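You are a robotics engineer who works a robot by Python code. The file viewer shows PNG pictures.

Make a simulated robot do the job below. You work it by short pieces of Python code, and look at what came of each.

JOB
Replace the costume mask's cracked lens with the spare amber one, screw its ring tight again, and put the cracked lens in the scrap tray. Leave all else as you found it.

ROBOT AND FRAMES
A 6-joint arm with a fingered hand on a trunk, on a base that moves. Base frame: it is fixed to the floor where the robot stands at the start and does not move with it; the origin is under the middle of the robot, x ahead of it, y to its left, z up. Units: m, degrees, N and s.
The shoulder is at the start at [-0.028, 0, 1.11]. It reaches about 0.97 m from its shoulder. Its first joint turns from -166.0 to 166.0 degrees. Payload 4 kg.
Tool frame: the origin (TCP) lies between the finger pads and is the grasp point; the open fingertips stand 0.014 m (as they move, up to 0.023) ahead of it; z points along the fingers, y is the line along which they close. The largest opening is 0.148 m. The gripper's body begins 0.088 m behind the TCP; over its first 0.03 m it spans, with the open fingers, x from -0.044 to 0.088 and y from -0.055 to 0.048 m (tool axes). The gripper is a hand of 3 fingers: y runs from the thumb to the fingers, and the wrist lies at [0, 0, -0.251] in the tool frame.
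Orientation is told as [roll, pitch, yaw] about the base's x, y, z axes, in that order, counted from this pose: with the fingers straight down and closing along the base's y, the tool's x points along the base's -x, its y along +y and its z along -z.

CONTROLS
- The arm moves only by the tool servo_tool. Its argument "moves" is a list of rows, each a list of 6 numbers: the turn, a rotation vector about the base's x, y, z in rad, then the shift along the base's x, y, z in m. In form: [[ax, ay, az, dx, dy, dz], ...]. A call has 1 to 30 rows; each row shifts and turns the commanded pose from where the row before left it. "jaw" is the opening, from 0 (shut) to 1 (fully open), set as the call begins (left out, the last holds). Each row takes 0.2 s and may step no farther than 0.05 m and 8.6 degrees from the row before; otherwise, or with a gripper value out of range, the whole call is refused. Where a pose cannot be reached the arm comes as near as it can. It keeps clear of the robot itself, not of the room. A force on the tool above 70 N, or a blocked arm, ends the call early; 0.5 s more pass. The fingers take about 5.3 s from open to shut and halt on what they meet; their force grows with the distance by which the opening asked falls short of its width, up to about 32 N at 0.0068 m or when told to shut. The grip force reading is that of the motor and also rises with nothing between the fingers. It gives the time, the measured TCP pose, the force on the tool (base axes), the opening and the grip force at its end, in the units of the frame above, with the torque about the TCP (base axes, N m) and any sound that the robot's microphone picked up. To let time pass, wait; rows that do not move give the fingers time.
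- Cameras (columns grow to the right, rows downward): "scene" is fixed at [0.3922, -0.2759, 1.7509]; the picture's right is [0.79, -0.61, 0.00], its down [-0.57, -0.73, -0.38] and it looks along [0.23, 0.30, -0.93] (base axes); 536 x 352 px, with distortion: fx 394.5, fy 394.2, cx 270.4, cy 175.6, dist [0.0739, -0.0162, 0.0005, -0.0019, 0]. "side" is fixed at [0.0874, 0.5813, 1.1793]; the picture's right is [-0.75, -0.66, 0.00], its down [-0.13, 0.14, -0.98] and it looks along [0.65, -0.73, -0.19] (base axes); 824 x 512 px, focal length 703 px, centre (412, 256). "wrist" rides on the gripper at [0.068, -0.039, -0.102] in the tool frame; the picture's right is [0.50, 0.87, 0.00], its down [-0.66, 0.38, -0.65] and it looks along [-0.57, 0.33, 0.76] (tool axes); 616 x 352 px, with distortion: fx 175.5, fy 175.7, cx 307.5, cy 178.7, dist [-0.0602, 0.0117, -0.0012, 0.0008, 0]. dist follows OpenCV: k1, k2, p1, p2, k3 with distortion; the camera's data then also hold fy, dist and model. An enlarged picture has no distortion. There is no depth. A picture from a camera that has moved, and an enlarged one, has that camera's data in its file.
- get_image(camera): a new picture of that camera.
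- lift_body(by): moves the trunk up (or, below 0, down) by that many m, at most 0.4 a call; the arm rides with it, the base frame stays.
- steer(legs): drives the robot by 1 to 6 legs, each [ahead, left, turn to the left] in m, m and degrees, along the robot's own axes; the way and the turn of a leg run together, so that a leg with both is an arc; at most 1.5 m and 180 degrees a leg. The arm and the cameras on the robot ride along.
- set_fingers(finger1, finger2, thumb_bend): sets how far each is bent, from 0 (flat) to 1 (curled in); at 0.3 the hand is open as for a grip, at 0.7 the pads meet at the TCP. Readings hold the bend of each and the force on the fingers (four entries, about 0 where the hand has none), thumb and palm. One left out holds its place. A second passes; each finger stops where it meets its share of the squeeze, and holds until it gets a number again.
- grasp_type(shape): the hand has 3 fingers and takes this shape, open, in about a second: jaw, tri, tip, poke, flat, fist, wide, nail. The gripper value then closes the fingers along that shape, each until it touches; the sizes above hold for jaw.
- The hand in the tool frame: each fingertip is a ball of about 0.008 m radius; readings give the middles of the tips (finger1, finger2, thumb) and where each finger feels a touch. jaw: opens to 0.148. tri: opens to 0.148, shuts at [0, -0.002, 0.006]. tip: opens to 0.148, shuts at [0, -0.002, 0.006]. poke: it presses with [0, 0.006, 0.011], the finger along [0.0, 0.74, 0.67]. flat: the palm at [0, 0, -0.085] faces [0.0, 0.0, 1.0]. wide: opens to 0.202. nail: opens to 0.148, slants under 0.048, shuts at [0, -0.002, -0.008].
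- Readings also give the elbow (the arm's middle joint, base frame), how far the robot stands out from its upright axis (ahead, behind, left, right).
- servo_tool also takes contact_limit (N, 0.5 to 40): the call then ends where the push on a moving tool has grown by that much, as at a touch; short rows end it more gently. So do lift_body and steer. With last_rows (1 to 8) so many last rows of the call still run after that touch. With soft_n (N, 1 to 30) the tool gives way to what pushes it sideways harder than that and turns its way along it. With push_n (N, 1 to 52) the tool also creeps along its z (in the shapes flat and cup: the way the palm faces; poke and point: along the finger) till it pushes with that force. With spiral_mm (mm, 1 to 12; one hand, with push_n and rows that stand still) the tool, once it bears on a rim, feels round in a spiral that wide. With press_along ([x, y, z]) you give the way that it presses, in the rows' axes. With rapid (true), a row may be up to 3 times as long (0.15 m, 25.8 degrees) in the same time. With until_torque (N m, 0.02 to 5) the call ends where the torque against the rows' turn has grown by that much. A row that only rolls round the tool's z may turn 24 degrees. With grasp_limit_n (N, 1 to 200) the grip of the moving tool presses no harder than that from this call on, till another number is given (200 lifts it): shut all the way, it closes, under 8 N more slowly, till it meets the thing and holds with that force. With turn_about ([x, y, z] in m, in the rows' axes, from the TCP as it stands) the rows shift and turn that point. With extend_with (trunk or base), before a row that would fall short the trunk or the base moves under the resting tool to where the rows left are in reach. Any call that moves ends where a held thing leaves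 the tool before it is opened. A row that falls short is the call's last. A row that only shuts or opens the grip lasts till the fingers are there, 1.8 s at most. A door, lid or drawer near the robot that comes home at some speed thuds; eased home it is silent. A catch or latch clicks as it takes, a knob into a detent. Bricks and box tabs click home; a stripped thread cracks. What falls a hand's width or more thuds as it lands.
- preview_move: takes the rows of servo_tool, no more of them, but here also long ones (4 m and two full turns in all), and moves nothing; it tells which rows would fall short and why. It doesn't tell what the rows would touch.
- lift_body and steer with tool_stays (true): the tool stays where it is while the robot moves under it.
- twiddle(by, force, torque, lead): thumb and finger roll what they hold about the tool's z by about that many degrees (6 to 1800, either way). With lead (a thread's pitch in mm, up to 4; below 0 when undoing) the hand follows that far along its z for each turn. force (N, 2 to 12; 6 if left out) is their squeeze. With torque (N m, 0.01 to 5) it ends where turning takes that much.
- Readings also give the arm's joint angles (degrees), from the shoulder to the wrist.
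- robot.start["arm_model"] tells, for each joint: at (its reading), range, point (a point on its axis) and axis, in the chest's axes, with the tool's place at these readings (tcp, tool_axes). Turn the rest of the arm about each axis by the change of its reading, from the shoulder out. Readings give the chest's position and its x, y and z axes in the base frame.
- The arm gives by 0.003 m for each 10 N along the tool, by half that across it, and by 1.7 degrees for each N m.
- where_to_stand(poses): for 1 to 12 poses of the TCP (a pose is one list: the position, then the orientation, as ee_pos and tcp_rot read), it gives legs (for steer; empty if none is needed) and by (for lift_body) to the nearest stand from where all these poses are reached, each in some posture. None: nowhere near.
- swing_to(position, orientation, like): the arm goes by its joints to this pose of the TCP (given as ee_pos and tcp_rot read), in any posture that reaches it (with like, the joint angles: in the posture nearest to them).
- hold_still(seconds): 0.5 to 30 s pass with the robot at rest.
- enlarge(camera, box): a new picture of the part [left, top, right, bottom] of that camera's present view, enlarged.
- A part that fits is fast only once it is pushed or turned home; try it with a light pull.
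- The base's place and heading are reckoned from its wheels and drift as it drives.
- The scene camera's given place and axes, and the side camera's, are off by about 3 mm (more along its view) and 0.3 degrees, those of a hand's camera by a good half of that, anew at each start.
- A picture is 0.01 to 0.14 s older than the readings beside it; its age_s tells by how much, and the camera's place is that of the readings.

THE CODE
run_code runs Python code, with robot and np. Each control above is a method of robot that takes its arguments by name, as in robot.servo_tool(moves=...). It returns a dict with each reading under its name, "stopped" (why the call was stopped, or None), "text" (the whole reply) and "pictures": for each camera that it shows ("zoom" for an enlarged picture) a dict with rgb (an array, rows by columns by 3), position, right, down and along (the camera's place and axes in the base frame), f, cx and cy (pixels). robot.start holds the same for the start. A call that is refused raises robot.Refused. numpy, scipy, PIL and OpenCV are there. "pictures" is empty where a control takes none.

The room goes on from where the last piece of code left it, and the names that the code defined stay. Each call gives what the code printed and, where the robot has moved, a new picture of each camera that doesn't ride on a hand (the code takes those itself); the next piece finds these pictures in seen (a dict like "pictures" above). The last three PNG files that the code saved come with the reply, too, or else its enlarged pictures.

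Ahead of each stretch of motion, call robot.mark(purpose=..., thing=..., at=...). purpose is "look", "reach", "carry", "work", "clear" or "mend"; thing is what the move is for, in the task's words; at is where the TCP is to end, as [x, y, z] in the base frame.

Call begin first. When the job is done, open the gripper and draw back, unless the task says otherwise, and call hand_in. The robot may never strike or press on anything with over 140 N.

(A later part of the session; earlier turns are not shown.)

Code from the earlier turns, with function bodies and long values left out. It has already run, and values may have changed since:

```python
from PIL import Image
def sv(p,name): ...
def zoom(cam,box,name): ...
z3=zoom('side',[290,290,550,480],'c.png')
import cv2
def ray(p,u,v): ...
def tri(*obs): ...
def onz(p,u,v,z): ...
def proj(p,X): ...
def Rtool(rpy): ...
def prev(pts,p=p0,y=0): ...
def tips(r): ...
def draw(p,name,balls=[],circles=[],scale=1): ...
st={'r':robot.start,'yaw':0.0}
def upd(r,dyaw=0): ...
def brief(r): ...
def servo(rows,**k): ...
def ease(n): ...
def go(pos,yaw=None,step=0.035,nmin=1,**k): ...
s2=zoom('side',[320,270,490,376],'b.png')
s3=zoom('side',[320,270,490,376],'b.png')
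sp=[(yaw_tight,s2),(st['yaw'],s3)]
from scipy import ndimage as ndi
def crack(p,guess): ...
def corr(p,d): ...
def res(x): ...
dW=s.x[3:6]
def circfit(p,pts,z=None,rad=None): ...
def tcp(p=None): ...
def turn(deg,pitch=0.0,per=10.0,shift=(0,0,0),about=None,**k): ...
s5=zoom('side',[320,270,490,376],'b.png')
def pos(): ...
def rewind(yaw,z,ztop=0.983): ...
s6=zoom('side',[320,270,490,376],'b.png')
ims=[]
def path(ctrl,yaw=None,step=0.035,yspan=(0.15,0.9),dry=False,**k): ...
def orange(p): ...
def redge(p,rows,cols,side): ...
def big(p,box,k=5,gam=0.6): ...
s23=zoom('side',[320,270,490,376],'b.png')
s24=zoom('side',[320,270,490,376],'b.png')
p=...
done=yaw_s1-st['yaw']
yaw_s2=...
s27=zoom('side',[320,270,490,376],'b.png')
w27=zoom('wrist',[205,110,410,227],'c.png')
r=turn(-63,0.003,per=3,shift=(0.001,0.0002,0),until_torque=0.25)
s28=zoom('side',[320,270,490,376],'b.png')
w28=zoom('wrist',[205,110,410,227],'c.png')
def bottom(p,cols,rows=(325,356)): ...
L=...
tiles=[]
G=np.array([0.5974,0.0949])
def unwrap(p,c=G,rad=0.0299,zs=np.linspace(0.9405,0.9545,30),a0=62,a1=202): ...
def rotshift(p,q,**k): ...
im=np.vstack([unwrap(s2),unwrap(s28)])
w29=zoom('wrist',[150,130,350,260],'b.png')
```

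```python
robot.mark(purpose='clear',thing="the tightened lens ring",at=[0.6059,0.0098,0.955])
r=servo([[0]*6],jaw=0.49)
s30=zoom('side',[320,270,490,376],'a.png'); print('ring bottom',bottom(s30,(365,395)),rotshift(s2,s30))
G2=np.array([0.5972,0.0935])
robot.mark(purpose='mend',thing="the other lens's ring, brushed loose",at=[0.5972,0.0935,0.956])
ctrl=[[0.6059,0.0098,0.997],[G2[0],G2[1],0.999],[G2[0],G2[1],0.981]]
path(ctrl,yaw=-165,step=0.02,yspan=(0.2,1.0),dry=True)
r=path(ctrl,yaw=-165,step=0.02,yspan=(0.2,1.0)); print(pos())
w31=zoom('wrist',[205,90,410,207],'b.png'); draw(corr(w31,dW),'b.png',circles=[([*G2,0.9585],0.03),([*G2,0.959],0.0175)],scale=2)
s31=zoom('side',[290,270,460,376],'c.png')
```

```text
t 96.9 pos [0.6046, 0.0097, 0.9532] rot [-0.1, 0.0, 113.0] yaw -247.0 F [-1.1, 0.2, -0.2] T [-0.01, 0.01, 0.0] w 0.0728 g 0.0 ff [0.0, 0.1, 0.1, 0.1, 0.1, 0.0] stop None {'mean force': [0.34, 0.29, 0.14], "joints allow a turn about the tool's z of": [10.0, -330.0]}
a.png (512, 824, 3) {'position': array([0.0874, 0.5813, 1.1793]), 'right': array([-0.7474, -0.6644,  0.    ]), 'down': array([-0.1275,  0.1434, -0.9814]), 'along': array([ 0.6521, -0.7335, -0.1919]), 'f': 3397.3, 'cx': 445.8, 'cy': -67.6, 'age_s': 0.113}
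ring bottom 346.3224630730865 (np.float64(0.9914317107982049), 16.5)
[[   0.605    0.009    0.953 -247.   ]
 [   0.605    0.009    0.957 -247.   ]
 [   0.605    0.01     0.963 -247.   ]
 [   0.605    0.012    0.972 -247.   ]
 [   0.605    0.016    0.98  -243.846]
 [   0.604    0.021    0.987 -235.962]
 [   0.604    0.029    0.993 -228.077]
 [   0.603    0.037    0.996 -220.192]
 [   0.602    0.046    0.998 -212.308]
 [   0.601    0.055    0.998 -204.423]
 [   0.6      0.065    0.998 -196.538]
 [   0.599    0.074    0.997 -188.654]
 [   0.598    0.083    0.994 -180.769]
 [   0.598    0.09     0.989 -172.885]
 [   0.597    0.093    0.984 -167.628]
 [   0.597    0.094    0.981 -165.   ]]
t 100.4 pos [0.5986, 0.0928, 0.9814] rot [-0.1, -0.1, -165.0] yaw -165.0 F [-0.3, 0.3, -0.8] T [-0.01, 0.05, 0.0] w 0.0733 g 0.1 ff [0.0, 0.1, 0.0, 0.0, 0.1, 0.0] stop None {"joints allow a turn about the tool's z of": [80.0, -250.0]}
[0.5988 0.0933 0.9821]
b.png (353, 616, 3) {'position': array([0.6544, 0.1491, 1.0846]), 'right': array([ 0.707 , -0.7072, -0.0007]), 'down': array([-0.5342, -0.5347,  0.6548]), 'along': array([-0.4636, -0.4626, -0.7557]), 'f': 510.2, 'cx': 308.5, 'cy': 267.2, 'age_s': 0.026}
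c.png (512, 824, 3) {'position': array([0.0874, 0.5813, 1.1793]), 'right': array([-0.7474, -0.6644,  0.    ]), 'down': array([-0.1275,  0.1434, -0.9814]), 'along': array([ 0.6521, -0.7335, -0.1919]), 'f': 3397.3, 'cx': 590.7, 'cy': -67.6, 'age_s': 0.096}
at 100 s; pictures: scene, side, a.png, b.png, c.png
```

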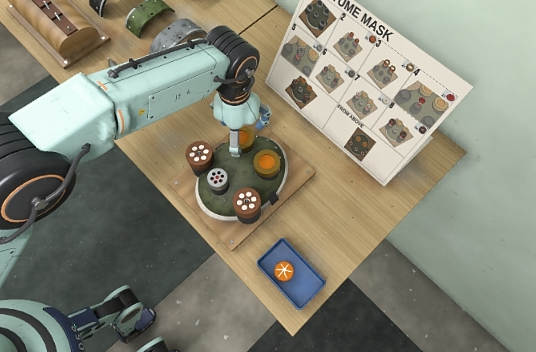

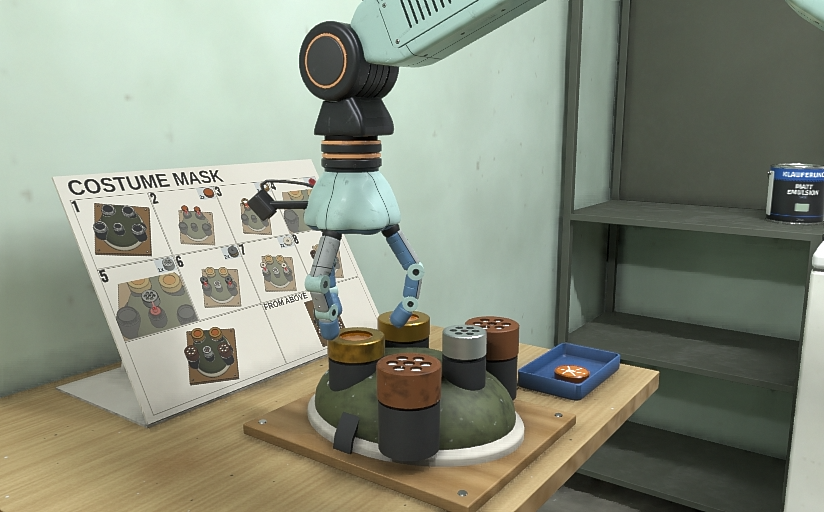

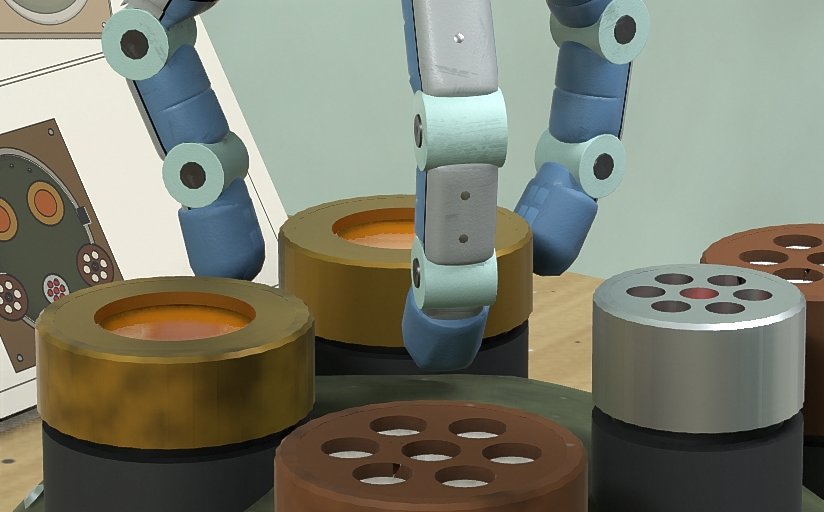

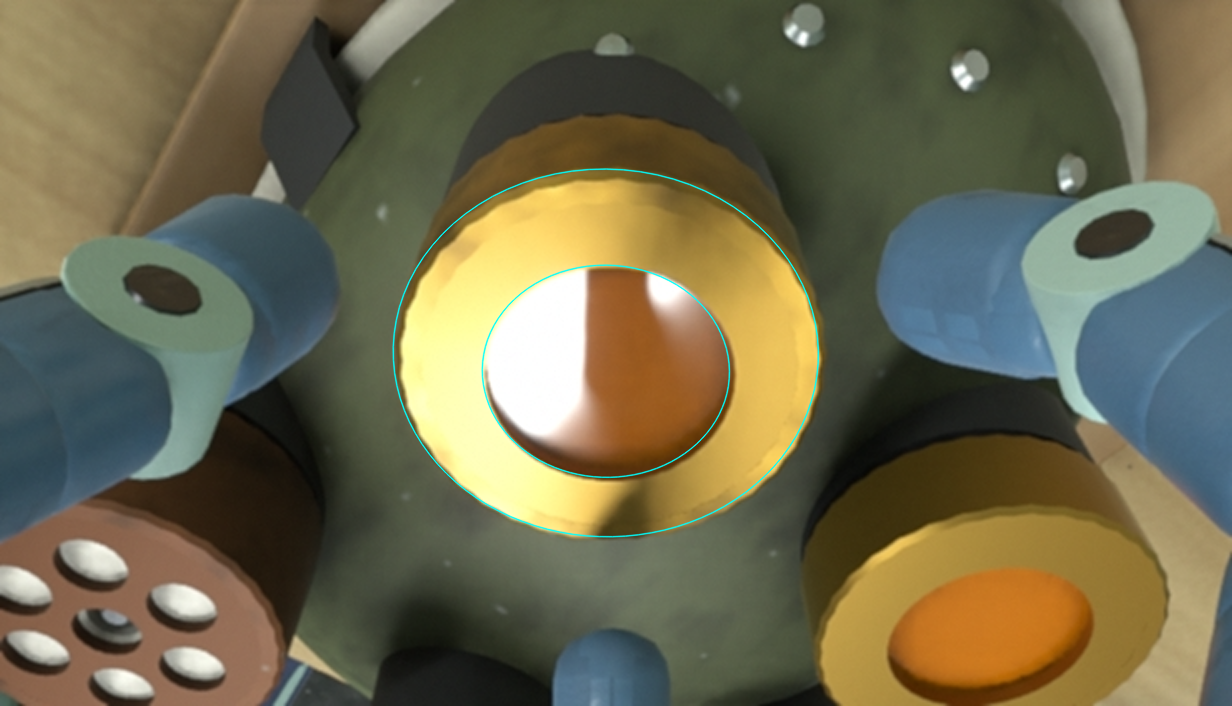

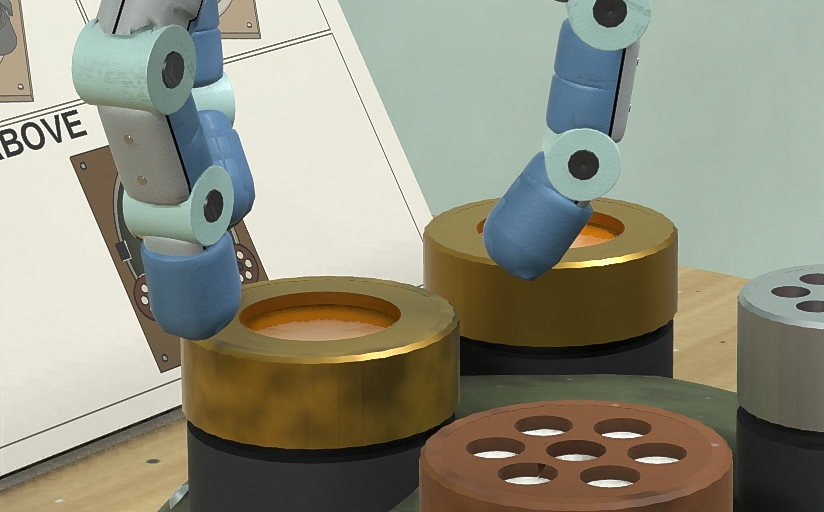

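```python
r=servo([[0,0,0,-0.0006,0,-0.012],[0,0,0,-0.0004,0,-0.009],[0,0,0,0,0,-0.005]])
if np.linalg.norm(r['force'])<3:
    r=servo([[0]*6],jaw=0.0,grasp_limit_n=22)
    s32=robot.enlarge(camera='side',box=[320,270,490,376])['pictures']['zoom']; print(rotshift(s2,s32,a0=124,a1=204))
    r=turn(-20,0.003,per=4,until_torque=0.2)
s33=zoom('side',[320,270,490,376],'a.png'); print(rotshift(s2,s33,a0=112,a1=204), bottom(s33,(365,395)))
```

```text
t 101.4 pos [0.5955, 0.0936, 0.9545] rot [-0.1, -0.1, -165.1] yaw -165.1 F [1.0, -0.1, 0.5] T [-0.01, -0.05, 0.02] w 0.0733 g 0.0 ff [0.0, 0.0, 0.0, 0.1, 0.1, 0.0] stop None {"joints allow a turn about the tool's z of": [80.0, -250.0]}
t 102.8 pos [0.5957, 0.0937, 0.9544] rot [-0.1, -0.1, -165.1] yaw -165.1 F [1.1, 0.3, -0.1] T [-0.03, 0.03, -0.01] w 0.054 g 21.9 ff [19.0, 18.2, 0.0, 0.1, 19.3, 0.1] stop None {'mean force': [-0.25, 0.31, 0.32], 'touch': [[0.0264, 0.0145, 0.005], [-0.0246, 0.0151, 0.0048], [-0.0011, -0.028, 0.0051]], "joints allow a turn about the tool's z of": [80.0, -250.0]}
(np.float64(0.9935218686208465), 16.5)
t 104.2 pos [0.596, 0.0937, 0.9542] rot [-0.1, 0.0, 174.9] yaw -185.1 F [-1.5, 0.5, 0.3] T [-0.02, 0.0, 0.1] w 0.0539 g 21.5 ff [19.1, 18.9, 0.0, 0.0, 19.5, 0.0] stop None {'touch': [[0.0252, 0.0138, 0.0053], [-0.0252, 0.0152, 0.0054], [0.0003, -0.0284, 0.0054]], "joints allow a turn about the tool's z of": [60.0, -270.0]}
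   tcp [0.5964 0.094  0.9563]
a.png (512, 824, 3) {'position': array([0.0874, 0.5813, 1.1793]), 'right': array([-0.7474, -0.6644,  0.    ]), 'down': array([-0.1275,  0.1434, -0.9814]), 'along': array([ 0.6521, -0.7335, -0.1919]), 'f': 3397.3, 'cx': 445.8, 'cy': -67.6, 'age_s': 0.106}
(np.float64(0.7379392556051604), -0.5) 334.422131147541
at 104 s; pictures: scene, side, a.png
```

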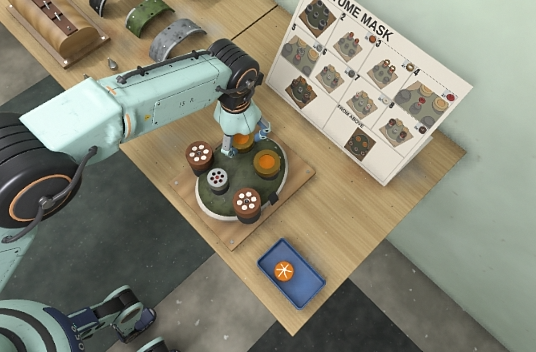

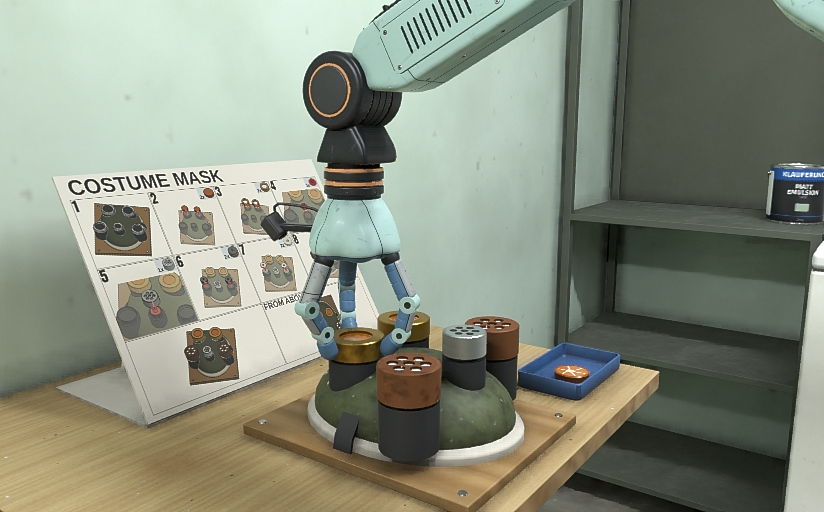

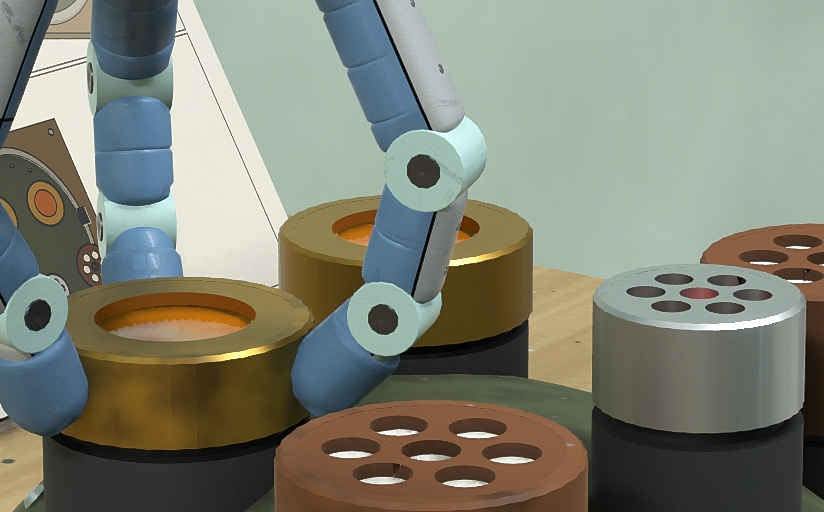

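```python
robot.mark(purpose='clear',thing="the costume mask",at=[0.47,0.16,1.09])
r=servo([[0]*6],jaw=0.49)
r=path([[0.5965,0.0938,1.05],[0.47,0.16,1.09]],step=0.035)
s34=zoom('side',[320,270,490,376],'a.png'); print('other ring',rotshift(s2,s34),'ring bottom',bottom(s34,(365,395)),'was',bottom(s2,(365,395)))
c34=zoom('scene',[150,110,350,320],'b.png')
s35=zoom('side',[290,290,550,480],'c.png')
d=np.abs(s35['rgb'].astype(float)-z3['rgb'].astype(float))
Image.fromarray(np.vstack([s35['rgb'].astype(np.uint8),np.clip(d*4,0,255).astype(np.uint8)])).save('c.png')
```

```text
t 105.4 pos [0.5969, 0.0938, 0.9549] rot [-0.2, 0.1, 174.9] yaw -185.1 F [0.2, -0.4, -0.3] T [0.04, 0.04, 0.01] w 0.0735 g 0.1 ff [0.0, 0.1, 0.0, 0.1, 0.0, 0.0] stop None {'mean force': [-1.03, 0.22, 0.1], "joints allow a turn about the tool's z of": [60.0, -270.0]}
t 107.7 pos [0.4692, 0.1595, 1.0898] rot [-0.3, 0.3, 174.9] yaw -185.1 F [0.6, -1.1, -0.8] T [0.02, 0.02, 0.0] w 0.0729 g 0.0 ff [0.0, 0.0, 0.0, 0.0, 0.1, 0.0] stop None {"joints allow a turn about the tool's z of": [50.0, -280.0]}
a.png (512, 824, 3) {'position': array([0.0874, 0.5813, 1.1793]), 'right': array([-0.7474, -0.6644,  0.    ]), 'down': array([-0.1275,  0.1434, -0.9814]), 'along': array([ 0.6521, -0.7335, -0.1919]), 'f': 3397.3, 'cx': 445.8, 'cy': -67.6, 'age_s': 0.082}
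other ring (np.float64(0.9971184365531554), -2.0) ring bottom 346.3258697261288 was 346.00513022888714
b.png (351, 536, 3) {'position': array([ 0.3922, -0.2759,  1.7509]), 'right': array([ 0.789 , -0.6144,  0.    ]), 'down': array([-0.5688, -0.7305, -0.378 ]), 'along': array([ 0.2322,  0.2982, -0.9258]), 'f': 663.9, 'cx': 301.5, 'cy': 110.1, 'age_s': 0.057}
c.png (512, 824, 3) {'position': array([0.0874, 0.5813, 1.1793]), 'right': array([-0.7474, -0.6644,  0.    ]), 'down': array([-0.1275,  0.1434, -0.9814]), 'along': array([ 0.6521, -0.7335, -0.1919]), 'f': 1895.4, 'cx': 390.4, 'cy': -91.6, 'age_s': 0.082}
at 108 s; pictures: scene, side, a.png, b.png, c.png
```

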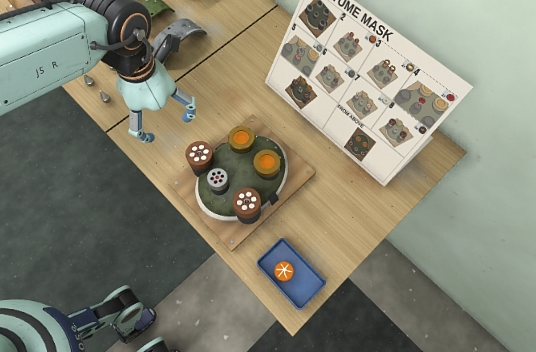

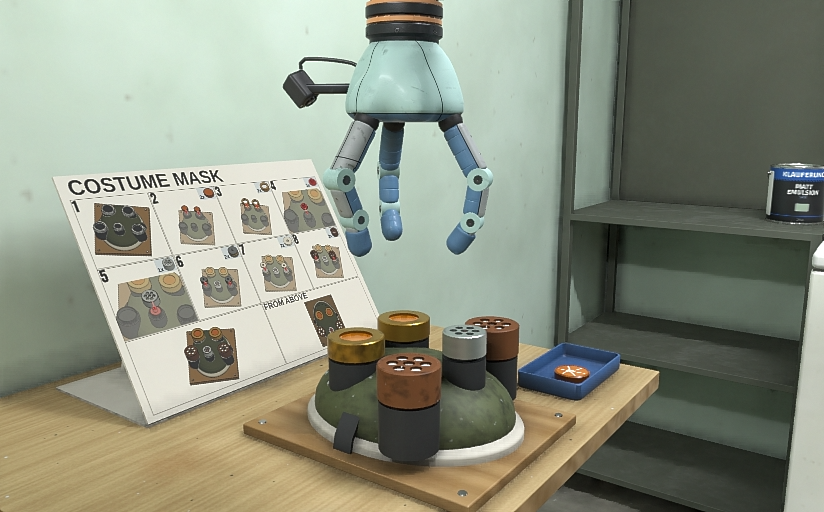

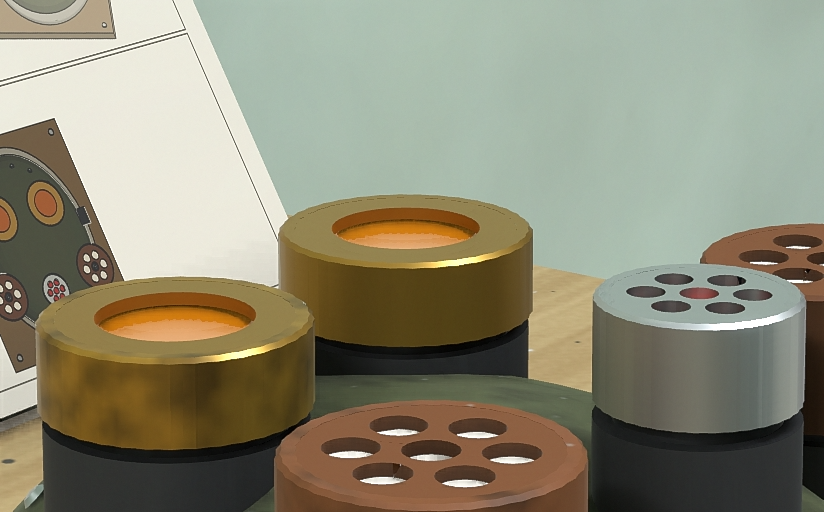

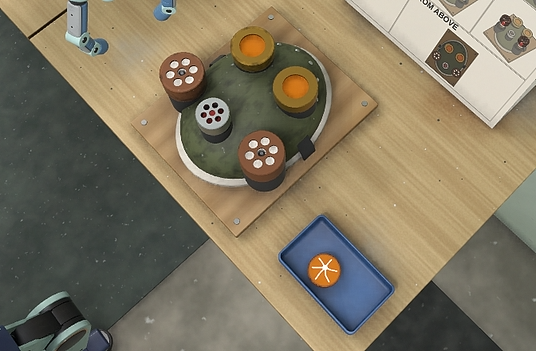

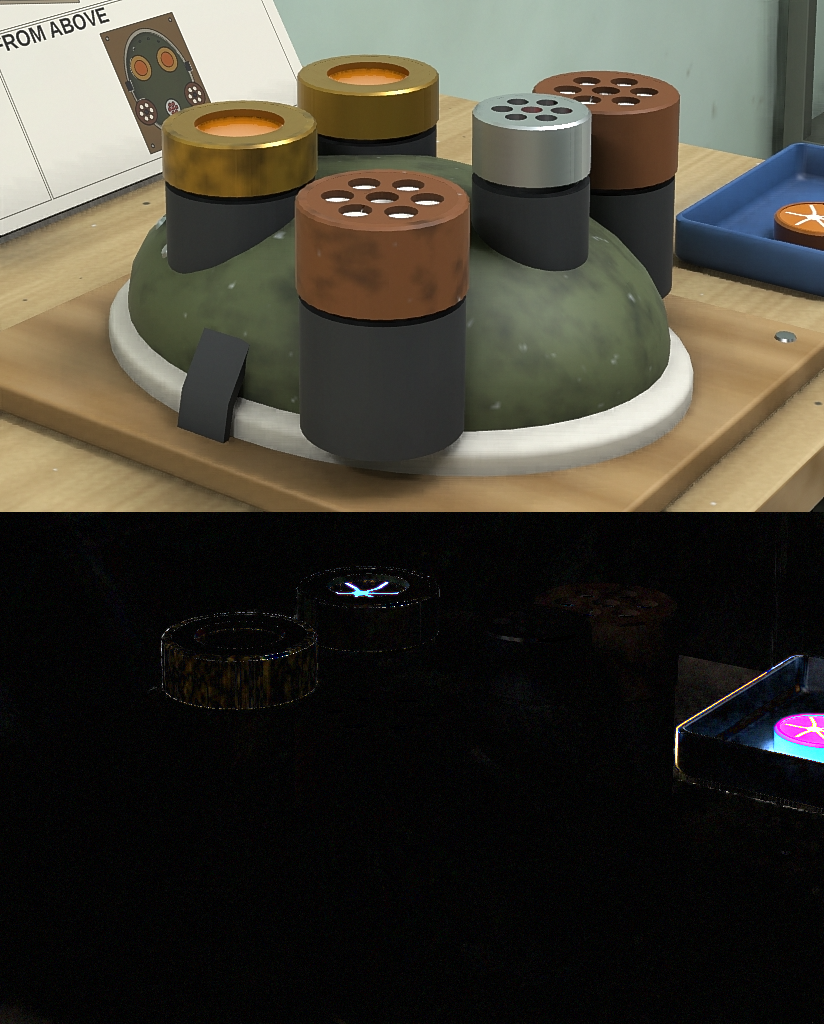

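Request:
hand_in()

```text
Handed in.
```

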